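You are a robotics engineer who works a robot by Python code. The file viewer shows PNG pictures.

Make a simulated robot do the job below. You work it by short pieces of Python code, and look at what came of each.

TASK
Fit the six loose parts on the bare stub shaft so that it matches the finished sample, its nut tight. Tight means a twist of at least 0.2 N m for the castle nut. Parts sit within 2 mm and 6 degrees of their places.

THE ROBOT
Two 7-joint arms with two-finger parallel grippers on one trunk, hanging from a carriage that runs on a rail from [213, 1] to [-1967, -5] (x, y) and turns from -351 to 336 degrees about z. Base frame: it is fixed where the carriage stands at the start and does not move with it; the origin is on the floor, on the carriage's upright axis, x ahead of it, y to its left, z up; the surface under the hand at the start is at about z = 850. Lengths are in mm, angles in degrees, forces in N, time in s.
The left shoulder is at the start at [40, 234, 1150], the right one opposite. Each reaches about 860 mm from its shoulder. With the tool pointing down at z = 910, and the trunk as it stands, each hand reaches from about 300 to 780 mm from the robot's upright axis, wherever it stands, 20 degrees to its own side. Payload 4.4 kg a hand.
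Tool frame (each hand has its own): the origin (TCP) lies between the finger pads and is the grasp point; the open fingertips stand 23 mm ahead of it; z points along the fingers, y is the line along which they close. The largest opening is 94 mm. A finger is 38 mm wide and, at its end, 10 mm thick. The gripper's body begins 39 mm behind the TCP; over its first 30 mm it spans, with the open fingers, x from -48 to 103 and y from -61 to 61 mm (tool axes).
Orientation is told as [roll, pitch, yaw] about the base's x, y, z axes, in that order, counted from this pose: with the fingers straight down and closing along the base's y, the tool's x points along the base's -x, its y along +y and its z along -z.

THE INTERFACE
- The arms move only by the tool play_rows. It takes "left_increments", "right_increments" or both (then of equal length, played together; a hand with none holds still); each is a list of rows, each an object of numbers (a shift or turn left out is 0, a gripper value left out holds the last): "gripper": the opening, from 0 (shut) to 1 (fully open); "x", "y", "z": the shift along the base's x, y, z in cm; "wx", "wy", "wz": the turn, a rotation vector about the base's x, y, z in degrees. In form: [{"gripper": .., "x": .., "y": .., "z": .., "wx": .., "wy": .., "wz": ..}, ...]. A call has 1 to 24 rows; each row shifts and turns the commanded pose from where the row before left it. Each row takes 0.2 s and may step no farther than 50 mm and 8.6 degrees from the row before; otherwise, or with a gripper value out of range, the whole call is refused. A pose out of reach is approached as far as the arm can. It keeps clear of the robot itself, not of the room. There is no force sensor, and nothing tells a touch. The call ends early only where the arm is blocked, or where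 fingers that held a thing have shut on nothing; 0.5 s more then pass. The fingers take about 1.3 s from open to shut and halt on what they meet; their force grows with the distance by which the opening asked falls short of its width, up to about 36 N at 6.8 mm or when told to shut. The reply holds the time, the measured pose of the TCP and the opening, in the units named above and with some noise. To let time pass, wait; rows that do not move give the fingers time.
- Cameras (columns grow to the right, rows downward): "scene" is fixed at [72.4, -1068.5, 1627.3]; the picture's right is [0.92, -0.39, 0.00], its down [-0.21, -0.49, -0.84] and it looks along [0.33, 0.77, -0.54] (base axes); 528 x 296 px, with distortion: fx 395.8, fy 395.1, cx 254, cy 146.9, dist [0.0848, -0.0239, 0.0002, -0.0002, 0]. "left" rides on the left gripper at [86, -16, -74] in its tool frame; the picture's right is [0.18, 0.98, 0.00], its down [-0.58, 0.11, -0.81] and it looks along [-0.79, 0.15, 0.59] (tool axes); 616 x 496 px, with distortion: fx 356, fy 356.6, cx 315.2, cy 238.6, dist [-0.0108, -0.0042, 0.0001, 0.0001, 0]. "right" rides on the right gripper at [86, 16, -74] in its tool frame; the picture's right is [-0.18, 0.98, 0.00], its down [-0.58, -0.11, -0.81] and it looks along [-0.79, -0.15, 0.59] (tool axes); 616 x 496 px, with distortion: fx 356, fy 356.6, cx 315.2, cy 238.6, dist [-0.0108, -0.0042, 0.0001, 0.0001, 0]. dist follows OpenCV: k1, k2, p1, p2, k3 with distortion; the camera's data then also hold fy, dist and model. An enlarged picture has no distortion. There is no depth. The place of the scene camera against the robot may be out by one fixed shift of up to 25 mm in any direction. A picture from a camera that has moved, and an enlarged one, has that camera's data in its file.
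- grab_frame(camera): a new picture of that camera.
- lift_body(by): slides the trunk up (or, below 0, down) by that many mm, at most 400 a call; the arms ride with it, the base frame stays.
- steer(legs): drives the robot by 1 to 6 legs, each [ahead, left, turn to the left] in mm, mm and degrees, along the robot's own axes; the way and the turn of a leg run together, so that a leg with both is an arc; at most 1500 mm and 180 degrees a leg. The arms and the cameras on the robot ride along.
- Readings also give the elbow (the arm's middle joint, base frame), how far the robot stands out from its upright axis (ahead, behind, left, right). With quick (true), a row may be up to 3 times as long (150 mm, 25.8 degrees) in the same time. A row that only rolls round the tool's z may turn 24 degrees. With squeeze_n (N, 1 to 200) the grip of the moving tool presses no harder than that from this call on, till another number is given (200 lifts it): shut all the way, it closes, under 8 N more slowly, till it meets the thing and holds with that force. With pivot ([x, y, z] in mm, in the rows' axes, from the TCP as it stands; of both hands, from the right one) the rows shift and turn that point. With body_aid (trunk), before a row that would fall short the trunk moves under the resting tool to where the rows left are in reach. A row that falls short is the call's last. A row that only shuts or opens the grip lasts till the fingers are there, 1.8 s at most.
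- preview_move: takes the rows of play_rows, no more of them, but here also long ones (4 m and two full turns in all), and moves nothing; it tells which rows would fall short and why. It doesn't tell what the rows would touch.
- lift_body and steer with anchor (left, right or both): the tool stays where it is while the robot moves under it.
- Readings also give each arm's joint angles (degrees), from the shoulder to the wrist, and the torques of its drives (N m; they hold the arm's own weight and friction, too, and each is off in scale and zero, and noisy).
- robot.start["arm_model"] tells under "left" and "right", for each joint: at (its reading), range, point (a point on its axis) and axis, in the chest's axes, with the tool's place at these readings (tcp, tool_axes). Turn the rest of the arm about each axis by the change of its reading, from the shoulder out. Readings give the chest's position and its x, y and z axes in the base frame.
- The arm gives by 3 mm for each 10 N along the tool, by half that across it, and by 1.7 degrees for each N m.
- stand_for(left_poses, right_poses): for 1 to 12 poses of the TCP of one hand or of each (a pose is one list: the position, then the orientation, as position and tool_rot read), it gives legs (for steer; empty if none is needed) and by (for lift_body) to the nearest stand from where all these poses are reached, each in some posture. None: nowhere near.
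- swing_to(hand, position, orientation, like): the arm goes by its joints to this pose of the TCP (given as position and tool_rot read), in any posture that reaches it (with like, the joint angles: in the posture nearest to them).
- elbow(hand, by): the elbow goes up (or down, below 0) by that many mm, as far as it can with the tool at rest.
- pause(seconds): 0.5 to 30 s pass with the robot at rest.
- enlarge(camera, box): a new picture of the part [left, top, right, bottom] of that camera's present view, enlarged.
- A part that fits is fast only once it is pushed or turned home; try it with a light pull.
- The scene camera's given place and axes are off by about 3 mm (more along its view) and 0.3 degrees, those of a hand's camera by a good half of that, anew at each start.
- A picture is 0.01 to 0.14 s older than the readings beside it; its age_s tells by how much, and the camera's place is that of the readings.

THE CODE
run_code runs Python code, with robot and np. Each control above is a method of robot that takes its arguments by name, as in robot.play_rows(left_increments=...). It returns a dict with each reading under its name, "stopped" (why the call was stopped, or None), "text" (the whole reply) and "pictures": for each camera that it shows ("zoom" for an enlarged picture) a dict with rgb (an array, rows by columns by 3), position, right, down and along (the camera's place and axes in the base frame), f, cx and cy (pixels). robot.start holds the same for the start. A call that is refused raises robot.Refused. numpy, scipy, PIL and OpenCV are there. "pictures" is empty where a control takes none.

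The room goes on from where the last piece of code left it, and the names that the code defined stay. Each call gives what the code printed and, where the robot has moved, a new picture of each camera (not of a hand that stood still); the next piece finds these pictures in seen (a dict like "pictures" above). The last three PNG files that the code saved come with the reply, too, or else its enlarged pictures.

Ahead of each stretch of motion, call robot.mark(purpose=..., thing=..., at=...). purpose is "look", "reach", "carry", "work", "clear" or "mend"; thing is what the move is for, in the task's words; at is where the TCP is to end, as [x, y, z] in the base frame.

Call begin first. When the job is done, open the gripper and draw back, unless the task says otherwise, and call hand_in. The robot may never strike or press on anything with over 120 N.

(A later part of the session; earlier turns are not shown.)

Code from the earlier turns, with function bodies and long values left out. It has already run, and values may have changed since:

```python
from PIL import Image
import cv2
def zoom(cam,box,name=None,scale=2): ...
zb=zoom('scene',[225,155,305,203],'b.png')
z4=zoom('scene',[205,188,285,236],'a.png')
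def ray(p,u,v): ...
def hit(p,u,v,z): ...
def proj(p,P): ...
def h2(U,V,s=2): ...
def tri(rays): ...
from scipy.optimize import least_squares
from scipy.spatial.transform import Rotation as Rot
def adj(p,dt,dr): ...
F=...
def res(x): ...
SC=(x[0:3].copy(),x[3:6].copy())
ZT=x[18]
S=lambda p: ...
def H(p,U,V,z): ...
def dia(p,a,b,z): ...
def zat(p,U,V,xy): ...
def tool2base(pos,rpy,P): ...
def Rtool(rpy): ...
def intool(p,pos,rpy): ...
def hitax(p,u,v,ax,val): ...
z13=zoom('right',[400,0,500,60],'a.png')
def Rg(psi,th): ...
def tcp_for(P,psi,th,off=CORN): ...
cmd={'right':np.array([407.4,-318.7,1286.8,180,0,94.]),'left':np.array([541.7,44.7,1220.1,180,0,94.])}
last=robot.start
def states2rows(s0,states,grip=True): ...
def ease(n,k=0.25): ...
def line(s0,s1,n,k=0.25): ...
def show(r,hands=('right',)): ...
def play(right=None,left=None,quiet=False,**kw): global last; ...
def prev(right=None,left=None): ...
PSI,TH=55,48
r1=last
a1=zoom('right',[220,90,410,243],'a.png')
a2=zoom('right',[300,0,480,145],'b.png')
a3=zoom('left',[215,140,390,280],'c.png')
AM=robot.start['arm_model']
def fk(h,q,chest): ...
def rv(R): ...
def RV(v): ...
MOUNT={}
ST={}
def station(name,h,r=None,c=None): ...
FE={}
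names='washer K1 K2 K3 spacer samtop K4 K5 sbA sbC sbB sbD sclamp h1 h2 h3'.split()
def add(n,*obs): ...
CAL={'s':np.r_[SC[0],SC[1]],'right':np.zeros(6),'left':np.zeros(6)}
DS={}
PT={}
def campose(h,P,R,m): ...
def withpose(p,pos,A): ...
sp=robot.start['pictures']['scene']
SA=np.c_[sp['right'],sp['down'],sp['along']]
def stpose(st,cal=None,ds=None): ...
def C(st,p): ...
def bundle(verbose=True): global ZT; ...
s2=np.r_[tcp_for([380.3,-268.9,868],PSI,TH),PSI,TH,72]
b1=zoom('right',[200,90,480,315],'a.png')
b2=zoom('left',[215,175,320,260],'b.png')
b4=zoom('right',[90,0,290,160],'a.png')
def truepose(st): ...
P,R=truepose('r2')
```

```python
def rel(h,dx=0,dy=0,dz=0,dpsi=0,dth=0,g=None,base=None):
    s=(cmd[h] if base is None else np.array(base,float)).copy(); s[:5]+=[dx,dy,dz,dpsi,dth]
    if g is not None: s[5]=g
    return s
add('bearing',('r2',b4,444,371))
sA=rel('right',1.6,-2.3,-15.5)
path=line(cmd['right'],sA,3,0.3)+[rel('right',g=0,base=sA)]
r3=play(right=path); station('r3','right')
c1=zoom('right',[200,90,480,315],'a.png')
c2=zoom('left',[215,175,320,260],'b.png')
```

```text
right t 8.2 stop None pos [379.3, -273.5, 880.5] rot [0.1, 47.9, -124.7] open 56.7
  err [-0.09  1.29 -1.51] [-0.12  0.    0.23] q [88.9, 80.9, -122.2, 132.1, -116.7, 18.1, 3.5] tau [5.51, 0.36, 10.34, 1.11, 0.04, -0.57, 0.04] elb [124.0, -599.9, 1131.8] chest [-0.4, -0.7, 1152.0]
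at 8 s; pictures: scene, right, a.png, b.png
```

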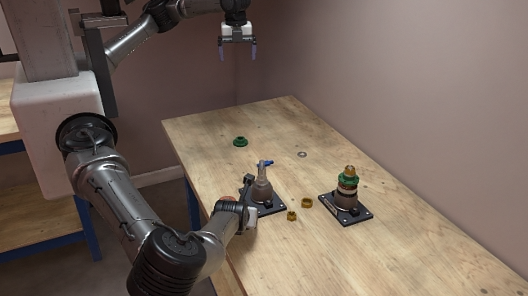

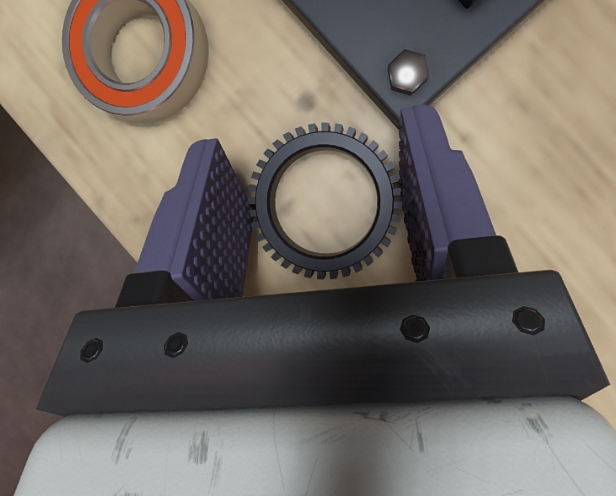

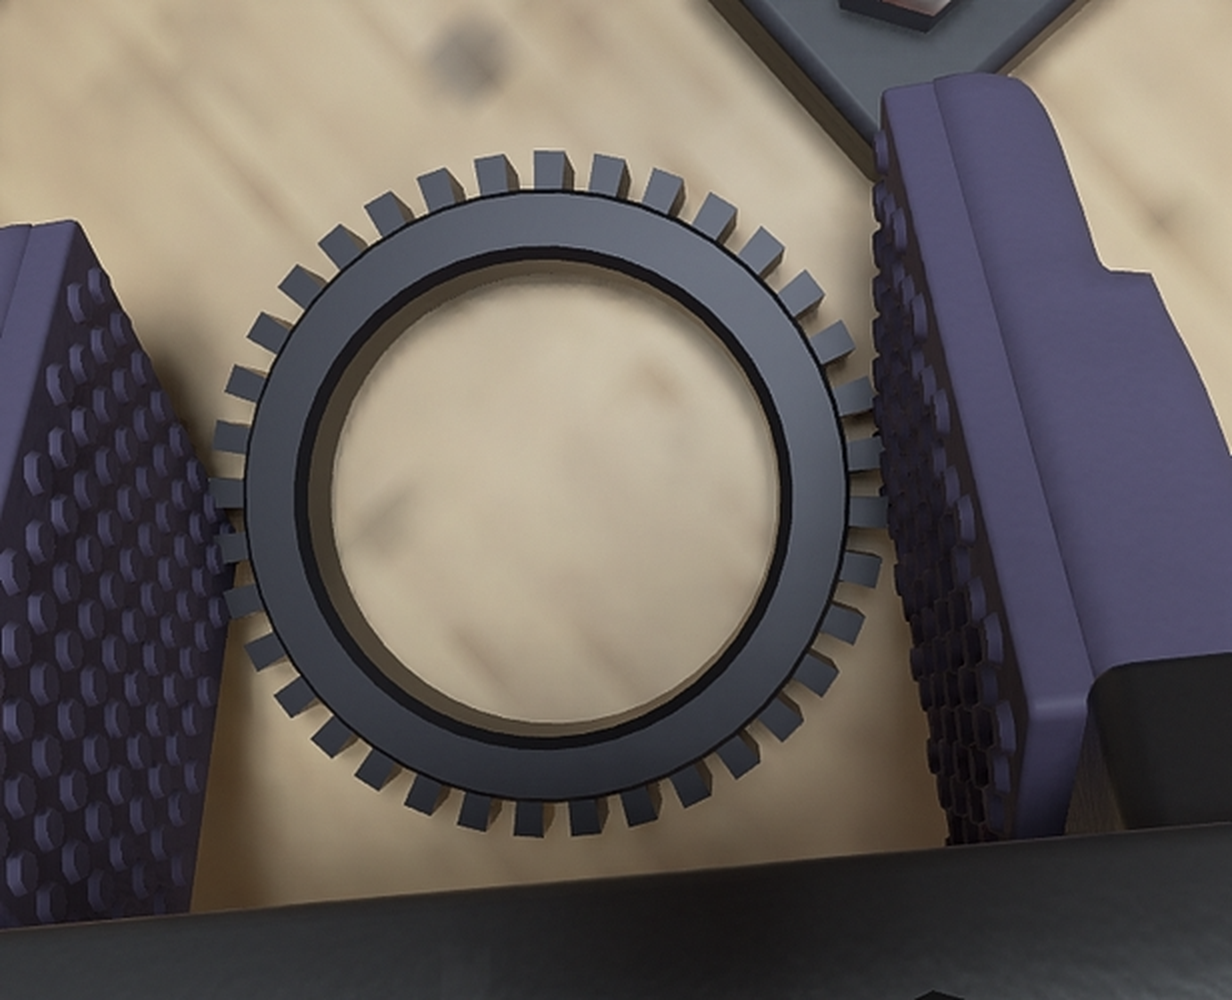

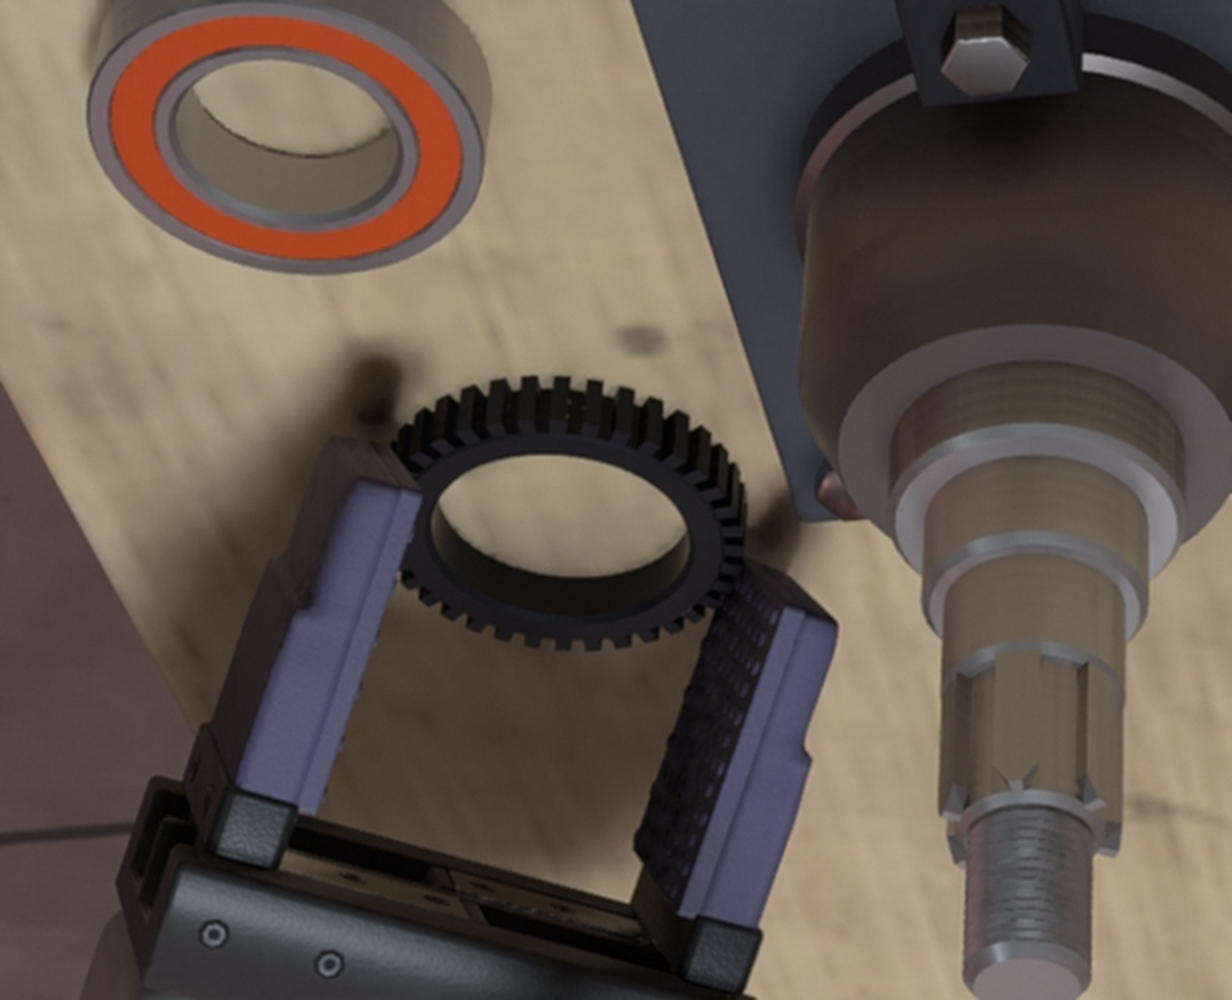

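```python
from scipy.interpolate import BSpline
def curve(pts,n,k=0.25,g=None):
    pts=np.array(pts,float); m=len(pts); d=min(2,m-1)
    kn=np.r_[[0]*d,np.linspace(0,1,m-d+1),[1]*d]; B=BSpline(kn,pts,d)
    u=np.linspace(0,1,400); X=B(u); dl=np.linalg.norm(np.diff(X[:,:5]*[1,1,1,4,4],axis=0),axis=1); L=np.r_[0,np.cumsum(dl)]
    out=[B(np.interp(t*L[-1],L,u)) for t in ease(n,k)]
    for o in out: o[5]=pts[-1][5] if g is None else g
    return out
SHAFT=np.array([470.2,-200.0])
s0=cmd['right'].copy(); d=SHAFT-np.array([381.7,-270.5])
path=curve([s0,rel('right',0,0,165),rel('right',d[0]*.8,d[1]*.8,170),rel('right',d[0],d[1],157)],12)
print(np.array(path)[:,:3]-s0[:3]+[381.7,-270.5,851.5])
r4=play(right=path); station('r4','right')
d1=zoom('right',[200,90,480,315],'a.png')
d2=zoom('left',[250,195,370,292],'b.png')
```

```text
[[ 381.72 -270.48  859.6 ]
 [ 381.92 -270.33  876.24]
 [ 382.66 -269.74  901.38]
 [ 384.14 -268.56  926.9 ]
 [ 386.66 -266.55  952.28]
 [ 390.85 -263.21  977.29]
 [ 398.19 -257.37 1001.03]
 [ 412.57 -245.91 1017.96]
 [ 432.49 -230.04 1019.33]
 [ 452.04 -214.46 1016.73]
 [ 464.51 -204.54 1012.04]
 [ 470.2  -200.   1008.5 ]]
right t 11.1 stop None pos [468.1, -203.1, 1038.2] rot [0.1, 47.9, -124.8] open 56.7
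  err [ 0.21  1.19 -0.81] [-0.12  0.    0.13] q [106.4, 66.6, -109.9, 128.1, -94.6, 34.6, 8.9] tau [8.75, -3.62, 12.71, -0.89, -0.03, -0.69, 0.07] elb [212.1, -565.0, 1189.7] chest [0.1, -1.2, 1148.9]
at 11 s; pictures: scene, right, a.png, b.png
```

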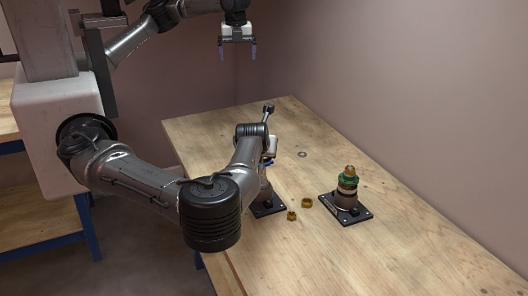

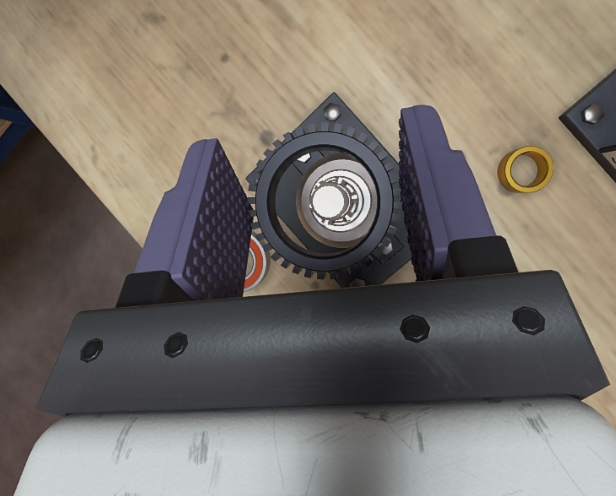

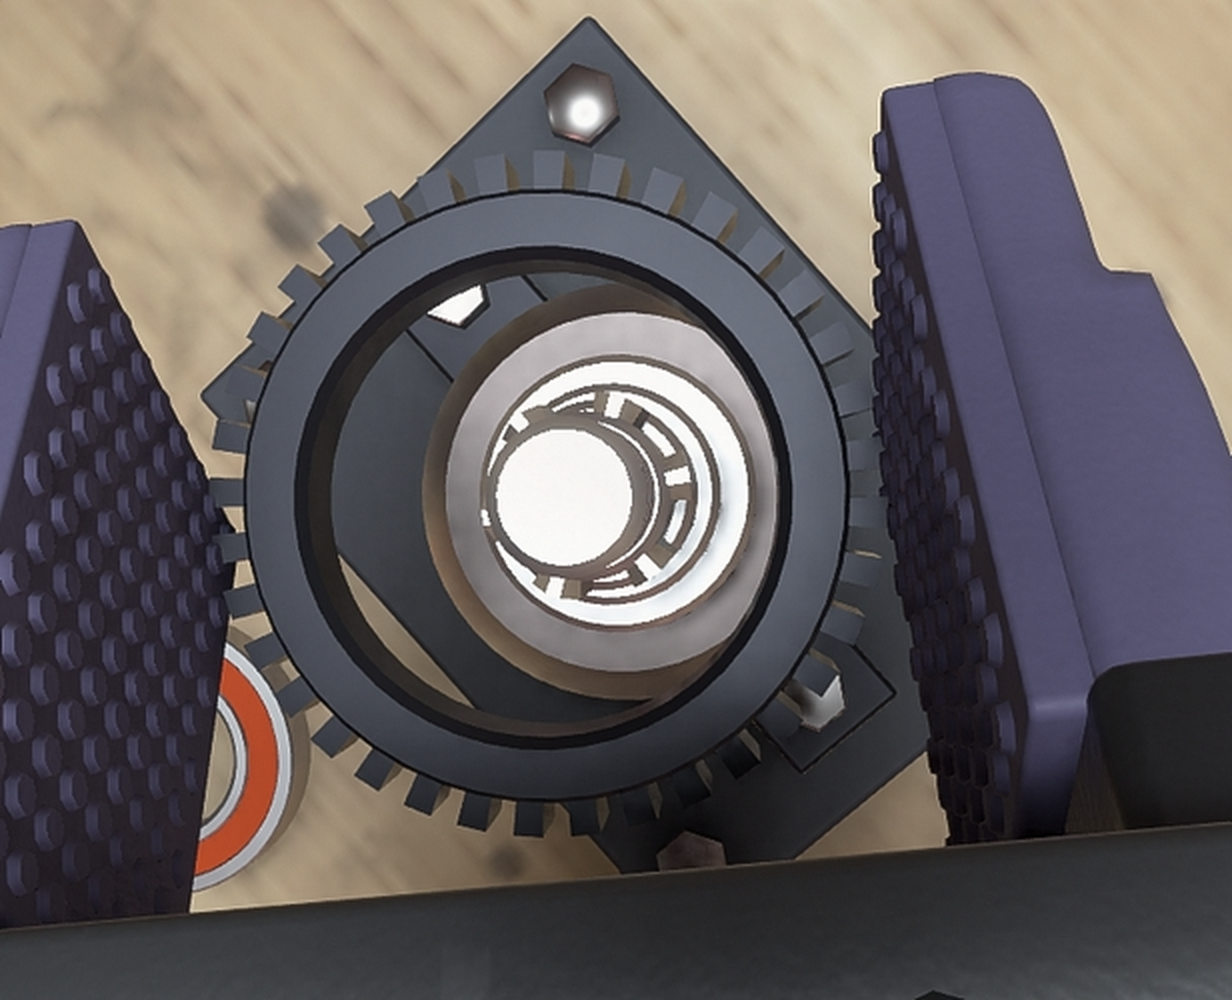

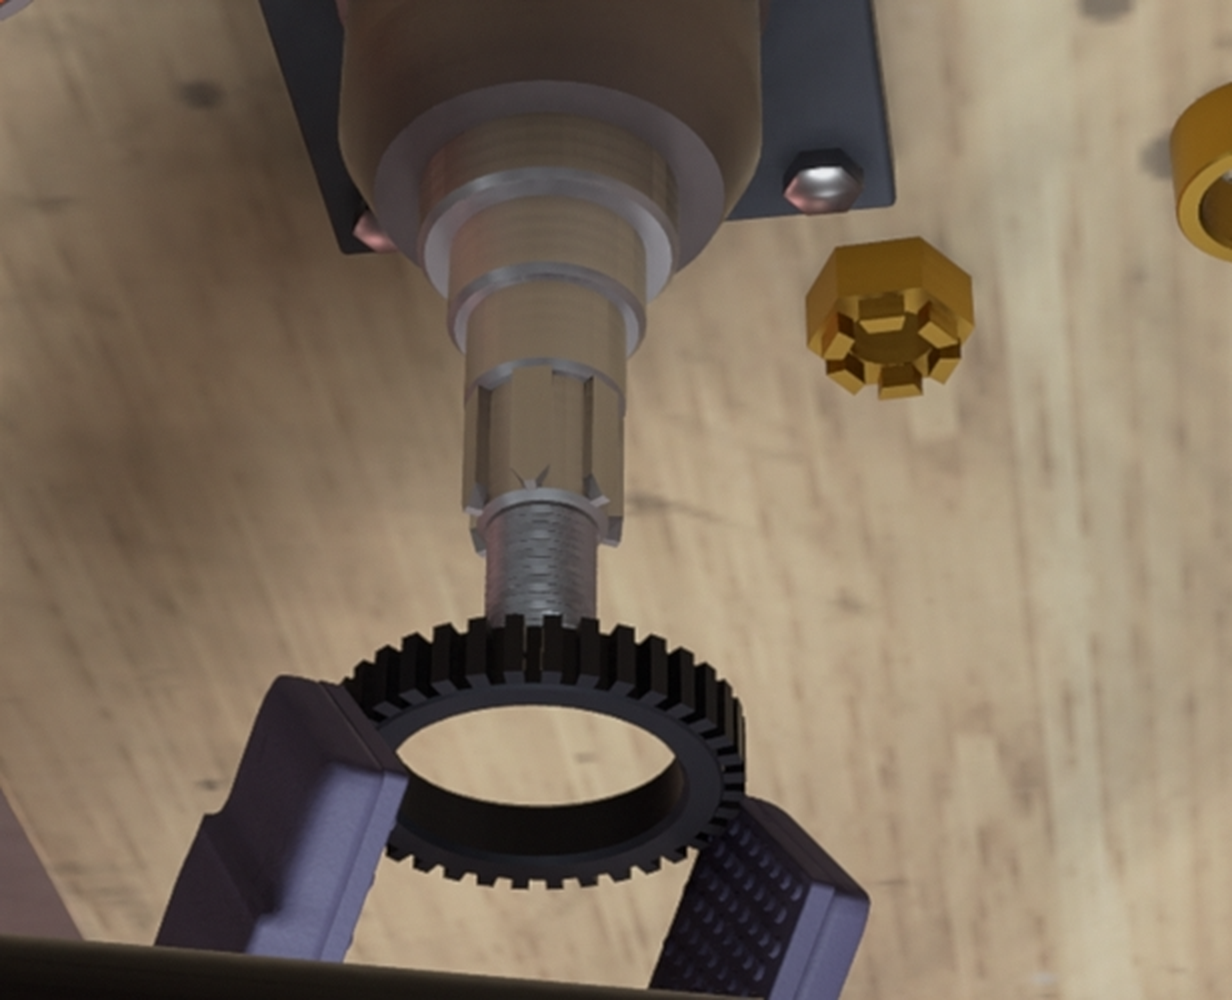

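```python
robot.mark(purpose='carry',thing='toothed ring onto the stub shaft',at=[468.,-204.,944.])
from scipy.ndimage import map_coordinates, gaussian_filter, gaussian_filter1d
def circ(c,r,ang): return np.c_[c[0]+r*np.cos(ang),c[1]+r*np.sin(ang),np.full(len(ang),c[2])]
def edgepts(p,c,r,w=1.0,pol=0,ang=None,ch=None,thr=2.0):
    im=p['rgb'].astype(float); im=im.mean(2) if ch is None else im@np.array(ch,float); im=gaussian_filter(im,0.7)
    ang=np.radians(np.arange(0,360,3.)) if ang is None else np.radians(ang)
    ts=np.linspace(-w,w,41); out=[]
    for a in ang:
        P=np.c_[c[0]+(r+ts)*np.cos(a),c[1]+(r+ts)*np.sin(a),np.full(41,c[2])]; uv=proj(p,P)
        if uv.min()<1 or uv[:,0].max()>im.shape[1]-2 or uv[:,1].max()>im.shape[0]-2: continue
        v=map_coordinates(im,[uv[:,1],uv[:,0]],order=3,prefilter=False); g=np.gradient(v)/np.linalg.norm(uv[1]-uv[0])
        g=np.abs(g) if pol==0 else g*pol
        i=np.argmax(g)
        if 0<i<40 and g[i]>thr:
            o=0.5*(g[i-1]-g[i+1])/(g[i-1]-2*g[i]+g[i+1]-1e-9); out.append(uv[i]+o*(uv[i+1]-uv[i]))
    return np.array(out)
def backp(p,uv,z):
    D=np.c_[(uv[:,0]-p['cx'])/p['f'],(uv[:,1]-p['cy'])/p['f'],np.ones(len(uv))]@np.array([p['right'],p['down'],p['along']])
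    return p['position']+D*((z-p['position'][2])/D[:,2])[:,None]
def fitc(p,c,r,w=1.0,pol=0,free='xyr',ang=None,ch=None,thr=2.0,name=''):
    v=np.r_[c,r].astype(float); idx=['xyzr'.index(k) for k in free]
    for it,ww in enumerate((w,w*.6,max(w*.4,0.25))):
        E=edgepts(p,v[:3],v[3],ww,pol,ang,ch,thr)
        def f(x):
            u=v.copy();u[idx]=x; return np.linalg.norm(backp(p,E,u[2])[:,:2]-u[:2],axis=1)-u[3]
        s=least_squares(f,v[idx],loss='cauchy',f_scale=0.15 if it==0 else 0.06); v[idx]=s.x
    print(name,'fit',v,'n',len(E),'inl',int((abs(s.fun)<0.12).sum()),'mad %.3f'%np.median(abs(s.fun)))
    return v
def overlay(p,cs,name,scale=2,pts=()):
    im=cv2.resize(p['rgb'],None,fx=scale,fy=scale,interpolation=cv2.INTER_CUBIC).copy()
    cols=[(255,0,0),(0,255,0),(0,120,255),(255,0,255),(0,255,255),(255,255,0)]
    for i,v in enumerate(cs):
        uv=(proj(p,circ(v[:3],v[3],np.radians(np.arange(0,360,4.))))+.5)*scale-.5
        for a in uv: cv2.circle(im,(int(round(a[0]*8)),int(round(a[1]*8))),10,cols[i%6],-1,cv2.LINE_AA,3)
    for P in pts:
        a=(proj(p,P)[0]+.5)*scale-.5; cv2.drawMarker(im,(int(round(a[0])),int(round(a[1]))),(255,0,0),cv2.MARKER_CROSS,12,1)
    Image.fromarray(im).save(name)
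p=C('r4',d1)
t=H(p,564,497,998.2)
vt=fitc(p,t,6.8,0.8,-1,name='top')
v40=fitc(p,np.r_[t[:2],924],19,1,-1,ang=np.arange(-140,90,2.),name='40')
vb=fitc(p,np.r_[t[:2],914],26.5,1.2,-1,name='bell')
vr=fitc(p,H(p,545,497,1017),21.5,0.6,1,name='ring in')
vr2=fitc(p,vr[:3],26,0.6,-1,name='ring out')
overlay(p,[vt,v40,vb,vr,vr2],'a.png')
def addc(n,st,p,v): U=(proj(C(st,p),v[:3])[0]+.5)*2-.5; add(n,(st,p,U[0],U[1]))
pl=C('l1',a3)
wb=fitc(pl,H(pl,626,528,914),vb[3],1.5,-1,ang=np.arange(-20,200,2.),name='bell l',thr=1)
w40=fitc(pl,H(pl,625,568,924),v40[3],1,0,ang=np.arange(-20,200,2.),name='40 l',thr=1)
overlay(pl,[wb,w40],'b.png')
pr=C('r1',a2)
ub=fitc(pr,np.r_[SHAFT,914],vb[3],1.5,-1,ang=np.arange(90,360,2.),name='bell r1',thr=1)
u40=fitc(pr,np.r_[SHAFT,924],v40[3],1.5,-1,ang=np.arange(90,360,2.),name='40 r1',thr=1)
u30=fitc(pr,np.r_[SHAFT,937],14,1.5,-1,ang=np.arange(110,340,2.),name='30 r1',thr=1)
overlay(pr,[ub,u40,u30],'c.png')
```

```text
top fit [ 469.46 -200.35  998.2     6.63] n 120 inl 120 mad 0.017
40 fit [ 469.48 -200.37  924.     18.93] n 115 inl 115 mad 0.020
bell fit [ 469.59 -200.45  914.     26.92] n 85 inl 83 mad 0.018
ring in fit [ 469.01 -200.35 1017.     21.57] n 120 inl 120 mad 0.011
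ring out fit [ 469.04 -200.36 1017.     25.87] n 120 inl 120 mad 0.014
bell l fit [ 470.56 -199.83  914.     27.01] n 100 inl 94 mad 0.025
40 l fit [ 470.13 -202.32  924.     18.95] n 85 inl 59 mad 0.040
bell r1 fit [ 470.08 -199.88  914.     27.  ] n 135 inl 135 mad 0.013
40 r1 fit [ 470.68 -199.23  924.     18.96] n 129 inl 127 mad 0.018
30 r1 fit [ 471.02 -198.85  937.     14.  ] n 113 inl 112 mad 0.012
at 11 s; pictures: a.png, b.png, c.png
```

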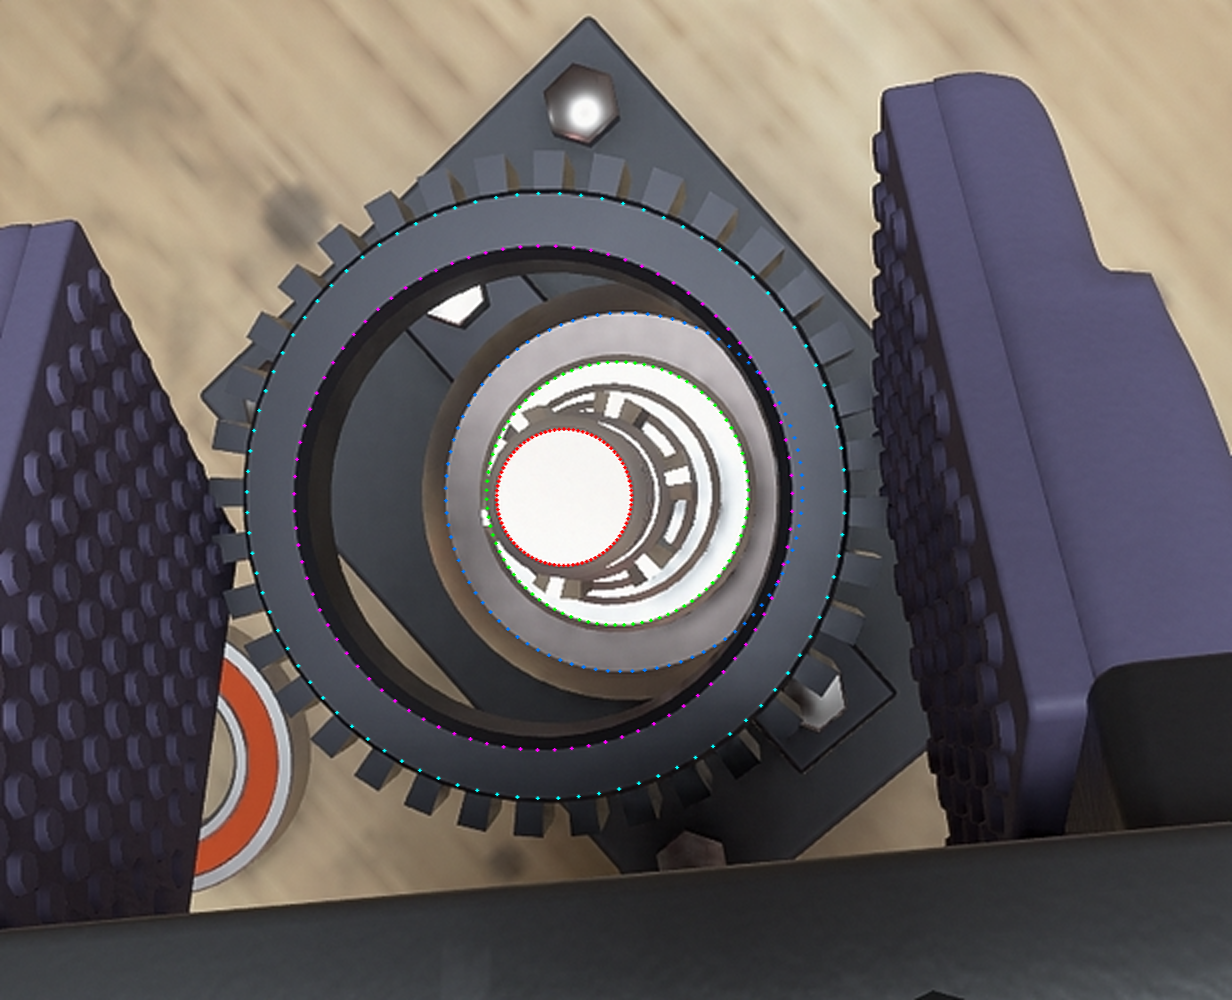

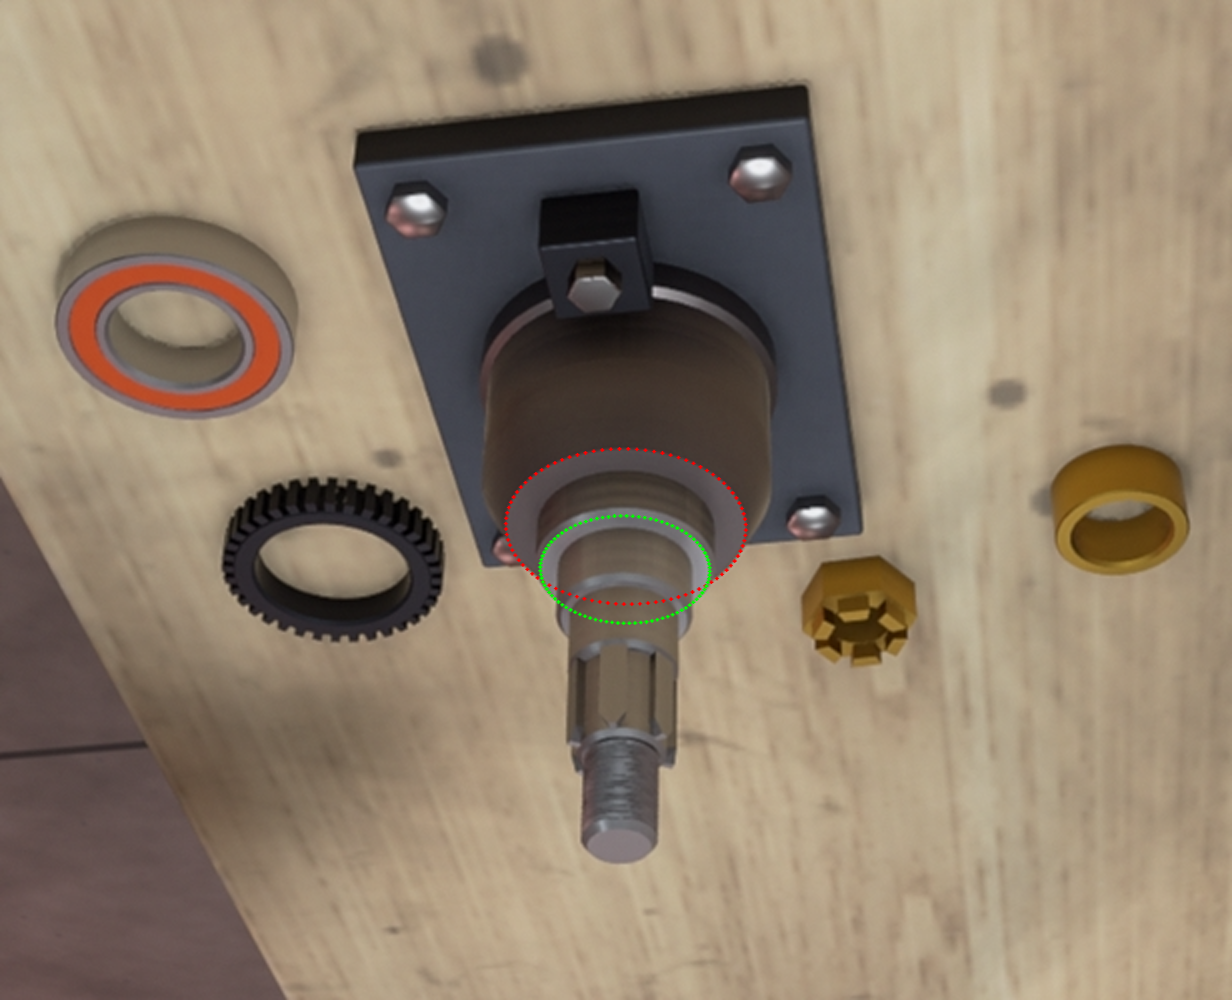

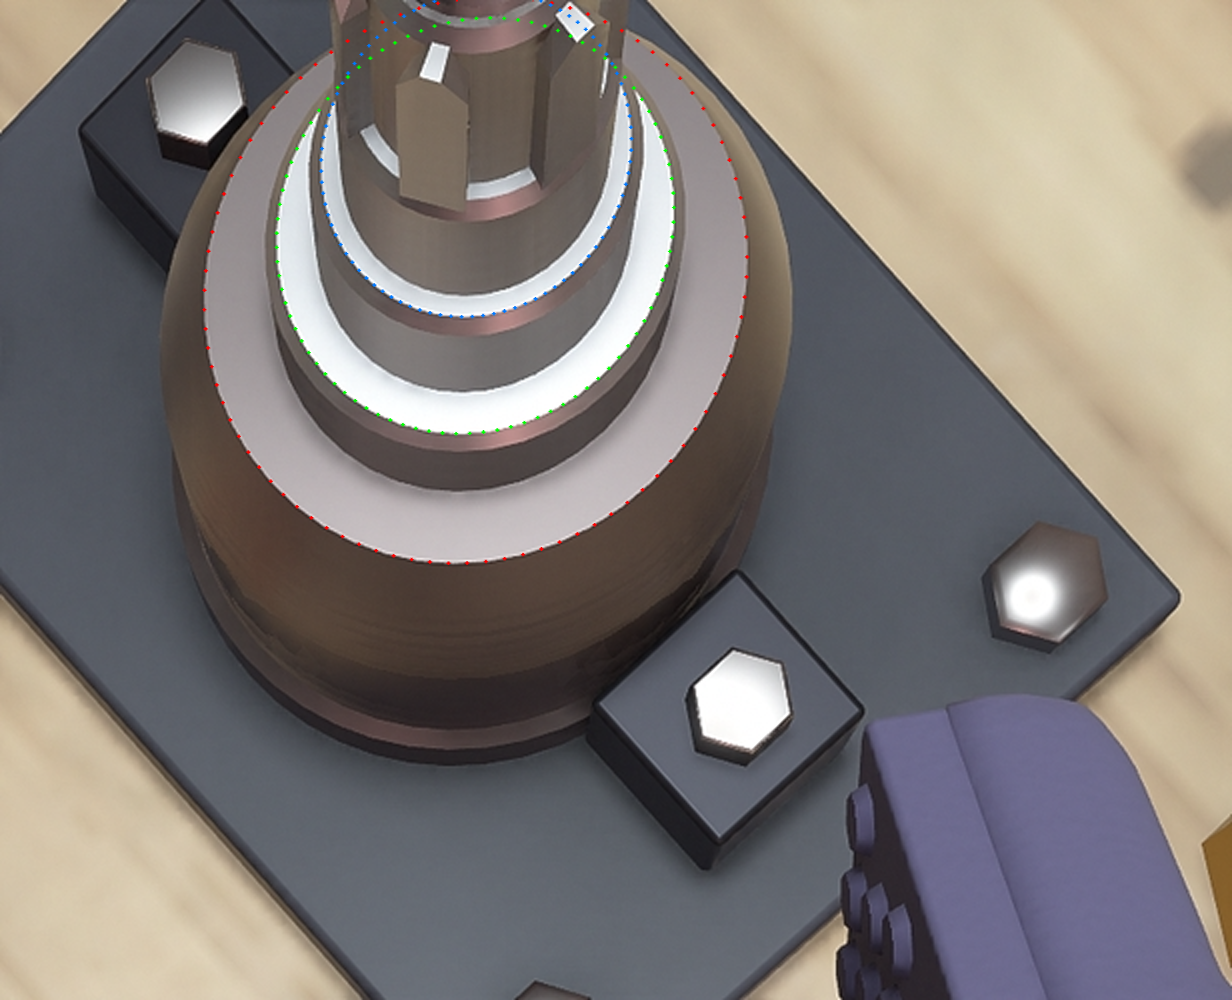

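```python
addc('top','r4',d1,vt); addc('s40','r4',d1,v40); addc('bell','r4',d1,vb); addc('bell','l1',a3,wb); addc('s40','l1',a3,w40); addc('bell','r1',a2,ub); addc('s40','r1',a2,u40)
d3=zoom('right',[470,120,580,210]); d4=zoom('right',[290,160,390,241])
r5=play(right=line(cmd['right'],rel('right',0.45,0,-80),6,0.35)); station('r5','right')
e1=zoom('right',[200,90,480,315])
e2=zoom('left',[250,195,370,292],'b.png')
p=C('r5',e1)
vr=fitc(p,H(p,545,497,937),21.5,0.6,1,name='ring in')
v40=fitc(p,np.r_[vr[:2],926],19,1,-1,ang=np.arange(-140,70,2.),name='40')
v30=fitc(p,np.r_[vr[:2],940],14,1,-1,ang=np.arange(-130,60,2.),name='30')
vt=fitc(p,np.r_[vr[:2],998.2],6.65,1,-1,name='top')
overlay(p,[vt,v40,v30,vr],'a.png')
```

```text
right t 12.6 stop None pos [467.7, -204.1, 957.6] rot [0.1, 47.9, -124.7] open 56.7
  err [-0.64  0.19 -1.41] [-0.12  0.    0.23] q [96.9, 65.0, -114.1, 126.0, -109.1, 26.5, 13.9] tau [9.21, -2.26, 13.0, -0.12, -0.06, -0.65, 0.07] elb [224.3, -560.3, 1158.9] chest [-0.7, 0.1, 1151.7]
ring in fit [ 469.07 -200.49  937.     21.58] n 93 inl 93 mad 0.012
40 fit [ 469.41 -199.81  926.     18.64] n 105 inl 105 mad 0.017
30 fit [ 469.38 -199.78  940.     13.7 ] n 85 inl 83 mad 0.014
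top fit [ 469.32 -199.68  998.2     6.56] n 120 inl 120 mad 0.013
at 13 s; pictures: scene, right, b.png, a.png
```

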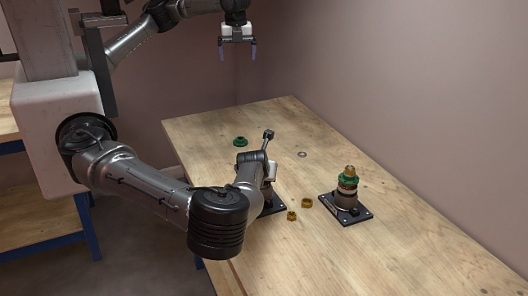

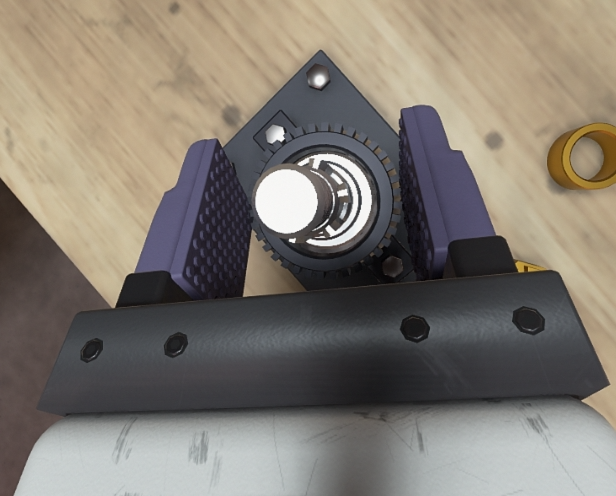

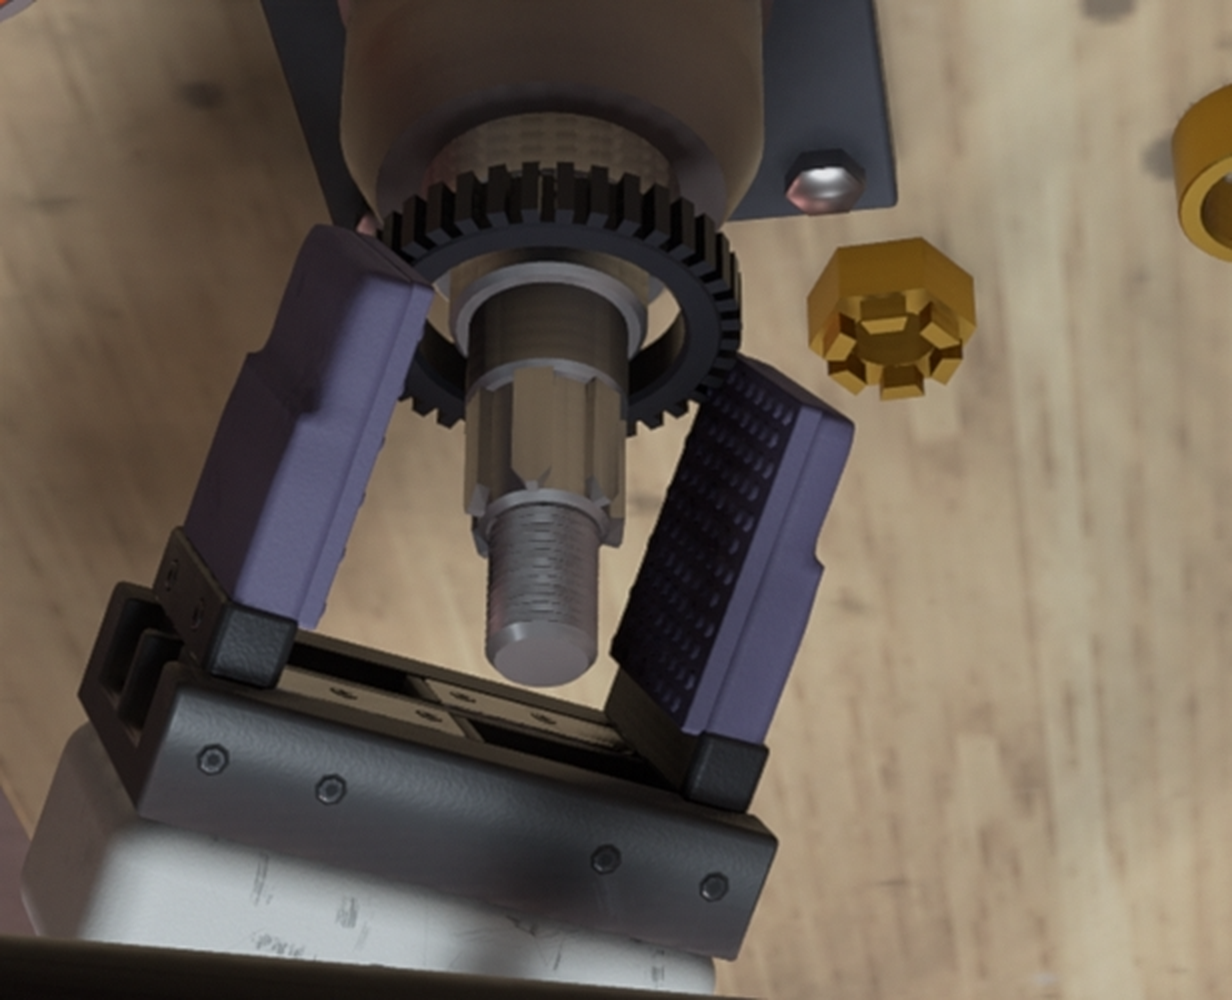

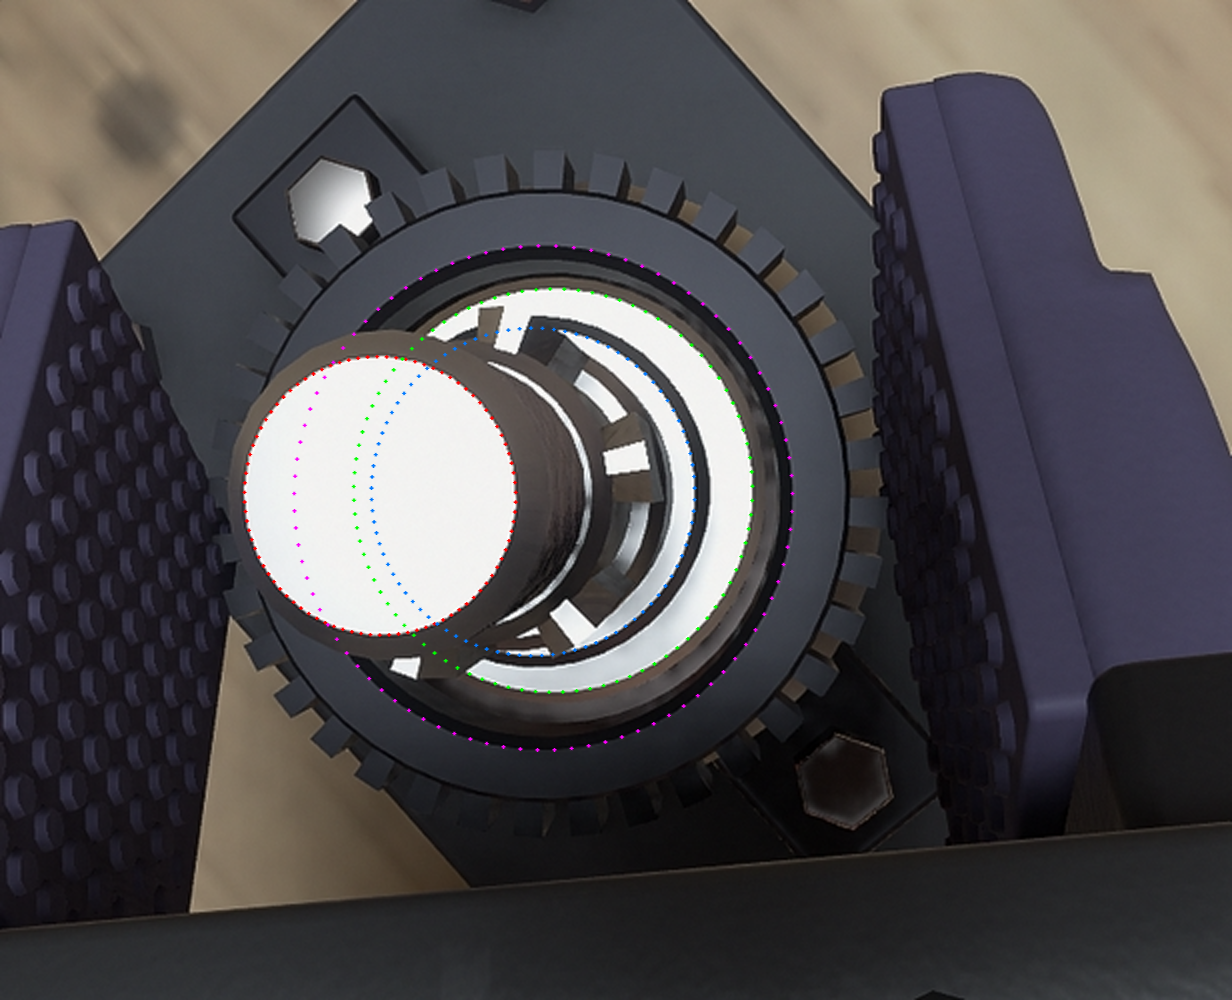

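```python
addc('top','r5',e1,vt); addc('s40','r5',e1,v40); add('c2',('r5',e1,332,204)); add('c1',('r5',e1,845,780))
path=[rel('right',0.35,0.7,dz) for dz in(-1,-3,-6,-10,-13,-14.8)]
r6=play(right=path); station('r6','right')
f1=zoom('right',[200,90,480,315])
f2=zoom('left',[250,180,370,277],'b.png')
p=C('r6',f1)
vr=fitc(p,H(p,545,497,923),21.5,0.6,1,name='ring in')
v40=fitc(p,np.r_[vr[:2],926],19,1,-1,ang=np.arange(-140,70,2.),name='40')
vt=fitc(p,np.r_[vr[:2],998.2],6.65,1,-1,name='top')
overlay(p,[vt,v40,vr],'a.png')
```

```text
right t 14.0 stop None pos [468.1, -203.8, 944.8] rot [0.1, 48.1, -124.7] open 56.7
  err [-0.59 -0.21  0.59] [ 0.04 -0.11  0.23] q [94.5, 64.6, -113.9, 125.4, -111.9, 25.4, 15.0] tau [9.09, 0.03, 11.94, -0.36, 0.04, -0.64, -0.06] elb [225.4, -560.2, 1152.3] chest [-0.6, 0.3, 1151.7]
ring in fit [ 469.21 -199.77  923.     21.59] n 84 inl 84 mad 0.012
40 fit [ 469.15 -199.91  926.     18.81] n 105 inl 104 mad 0.016
top fit [ 468.85 -199.82  998.2     6.7 ] n 120 inl 120 mad 0.013
at 14 s; pictures: scene, right, b.png, a.png
```

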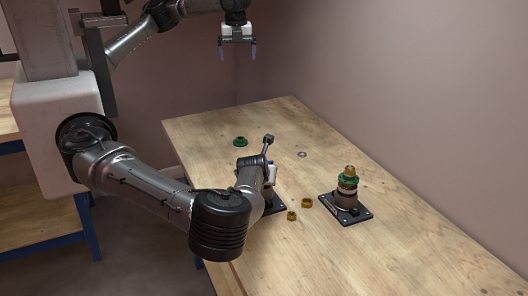

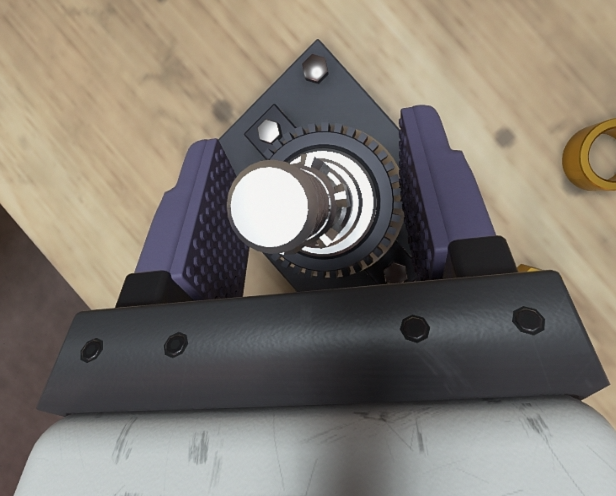

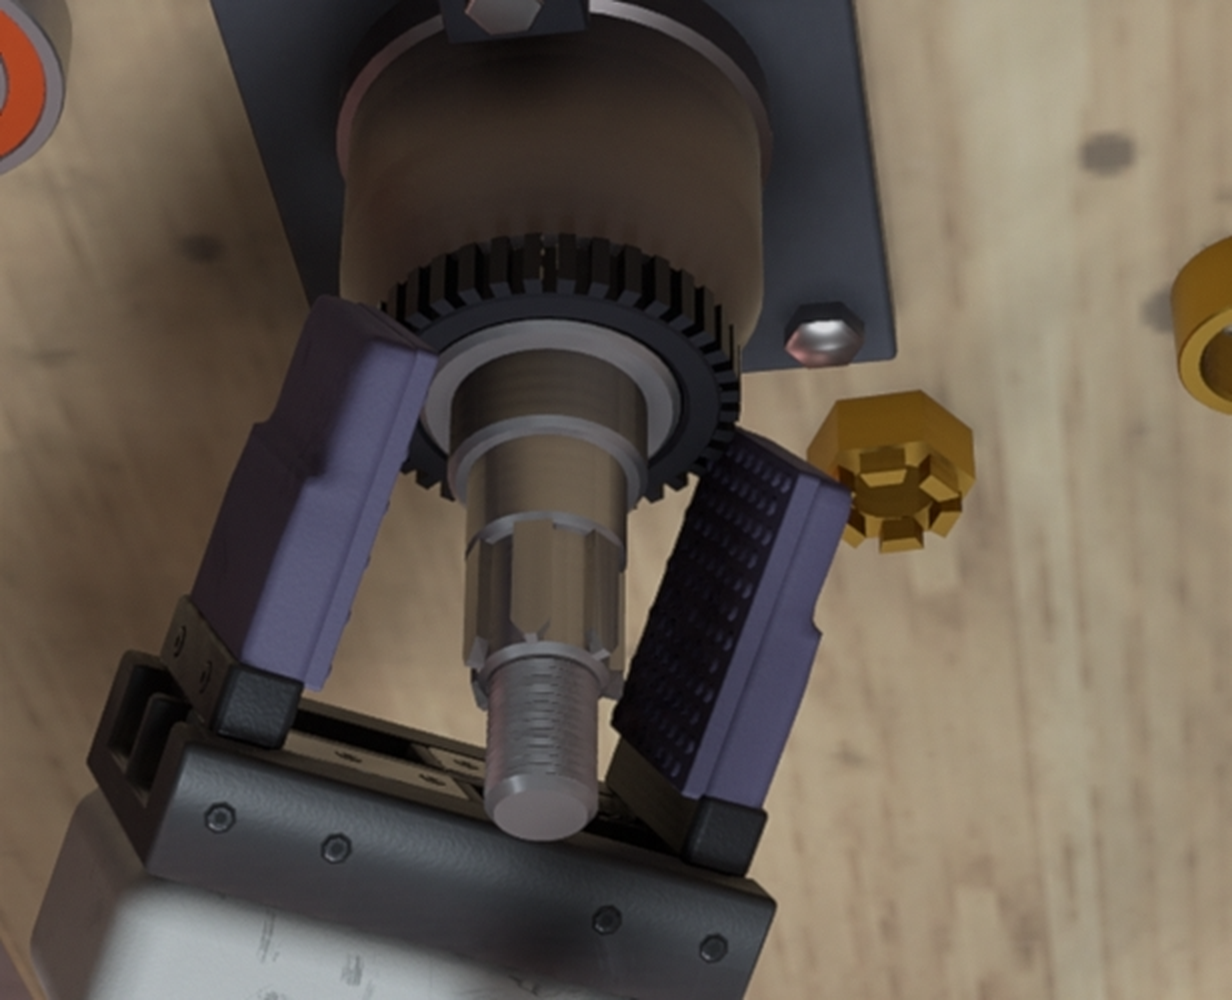

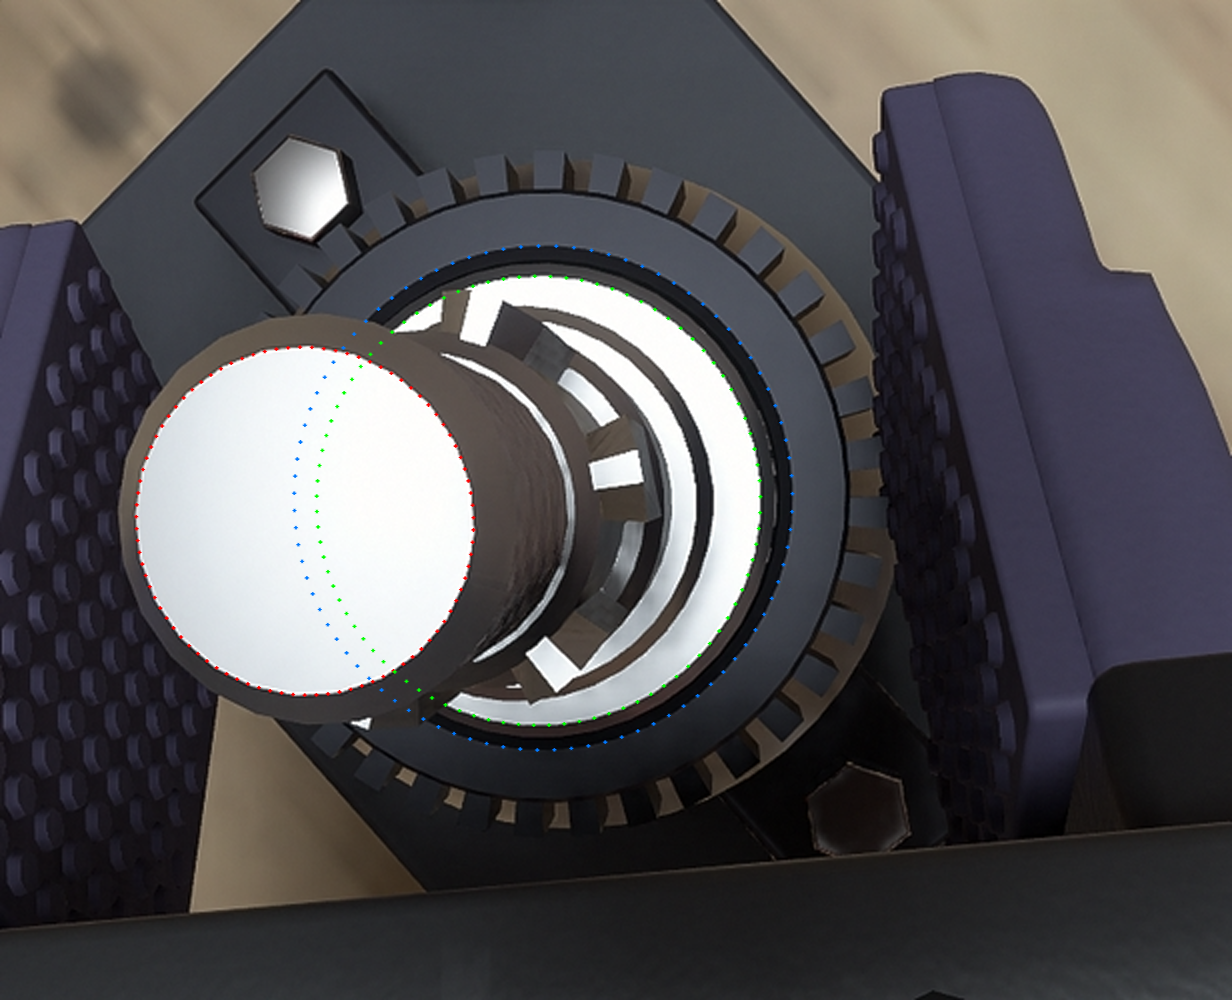

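```python
addc('top','r6',f1,vt); addc('s40','r6',f1,v40); add('c2',('r6',f1,302,187)); add('c1',('r6',f1,859,813))
bundle(False)
for n in('top','s40','bell','bearing','spacer'): print(n,PT[n])
SHAFT=(PT['top'][:2]+PT['s40'][:2])/2
pl=C('l1',f2)
print(proj(pl,PT['bB'])*2+.5)
overlay(pl,[np.r_[SHAFT,PT['bell'][2],28.9],np.r_[SHAFT,PT['bell'][2]+9,28.9],np.r_[PT['top'],6.6],np.r_[PT['s40'],19]],'b.png')
for s in('r3','r4','r5','r6'): P,R=truepose(s); print(s,P,P-ST[s][3][:3],rv(R@Rg(*ST[s][3][3:5]).T))
```

```text
cost 15.178086180212127 n 89 ZT 851.9581366104629 1.245781381049118
{'s': array([ 6.59, 11.15,  8.07,  0.65,  0.12, -0.17]), 'right': array([-0.29, -0.55,  1.  ,  0.08, -0.04,  0.15]), 'left': array([-0.7 , -1.55,  0.27, -0.02, -0.1 , -0.02])}
sd [2.48 2.45 2.61 0.11 0.11 0.12 0.69 0.47 1.04 0.1  0.1  0.11 1.06 1.04
 1.21 0.11 0.13 0.12]
top [ 470.19 -199.93  998.68]
s40 [ 470.2  -199.91  926.11]
bell [ 470.19 -199.97  914.11]
bearing [ 367.02 -175.4   864.21]
spacer [ 586.18 -273.01  867.16]
[[824.89 341.25]]
r3 [ 379.24 -274.13  881.49] [-0.15  0.66 -0.52] [-0.03  0.    0.13]
r4 [ 468.04 -203.6  1038.18] [ 0.15  0.69 -0.83] [-0.04 -0.03  0.1 ]
r5 [ 468.17 -204.26  958.44] [-0.17  0.03 -0.57] [-0.01 -0.07  0.14]
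r6 [ 468.54 -203.39  944.04] [-0.15  0.19 -0.17] [ 0.02 -0.04  0.17]
at 14 s; pictures: b.png
```

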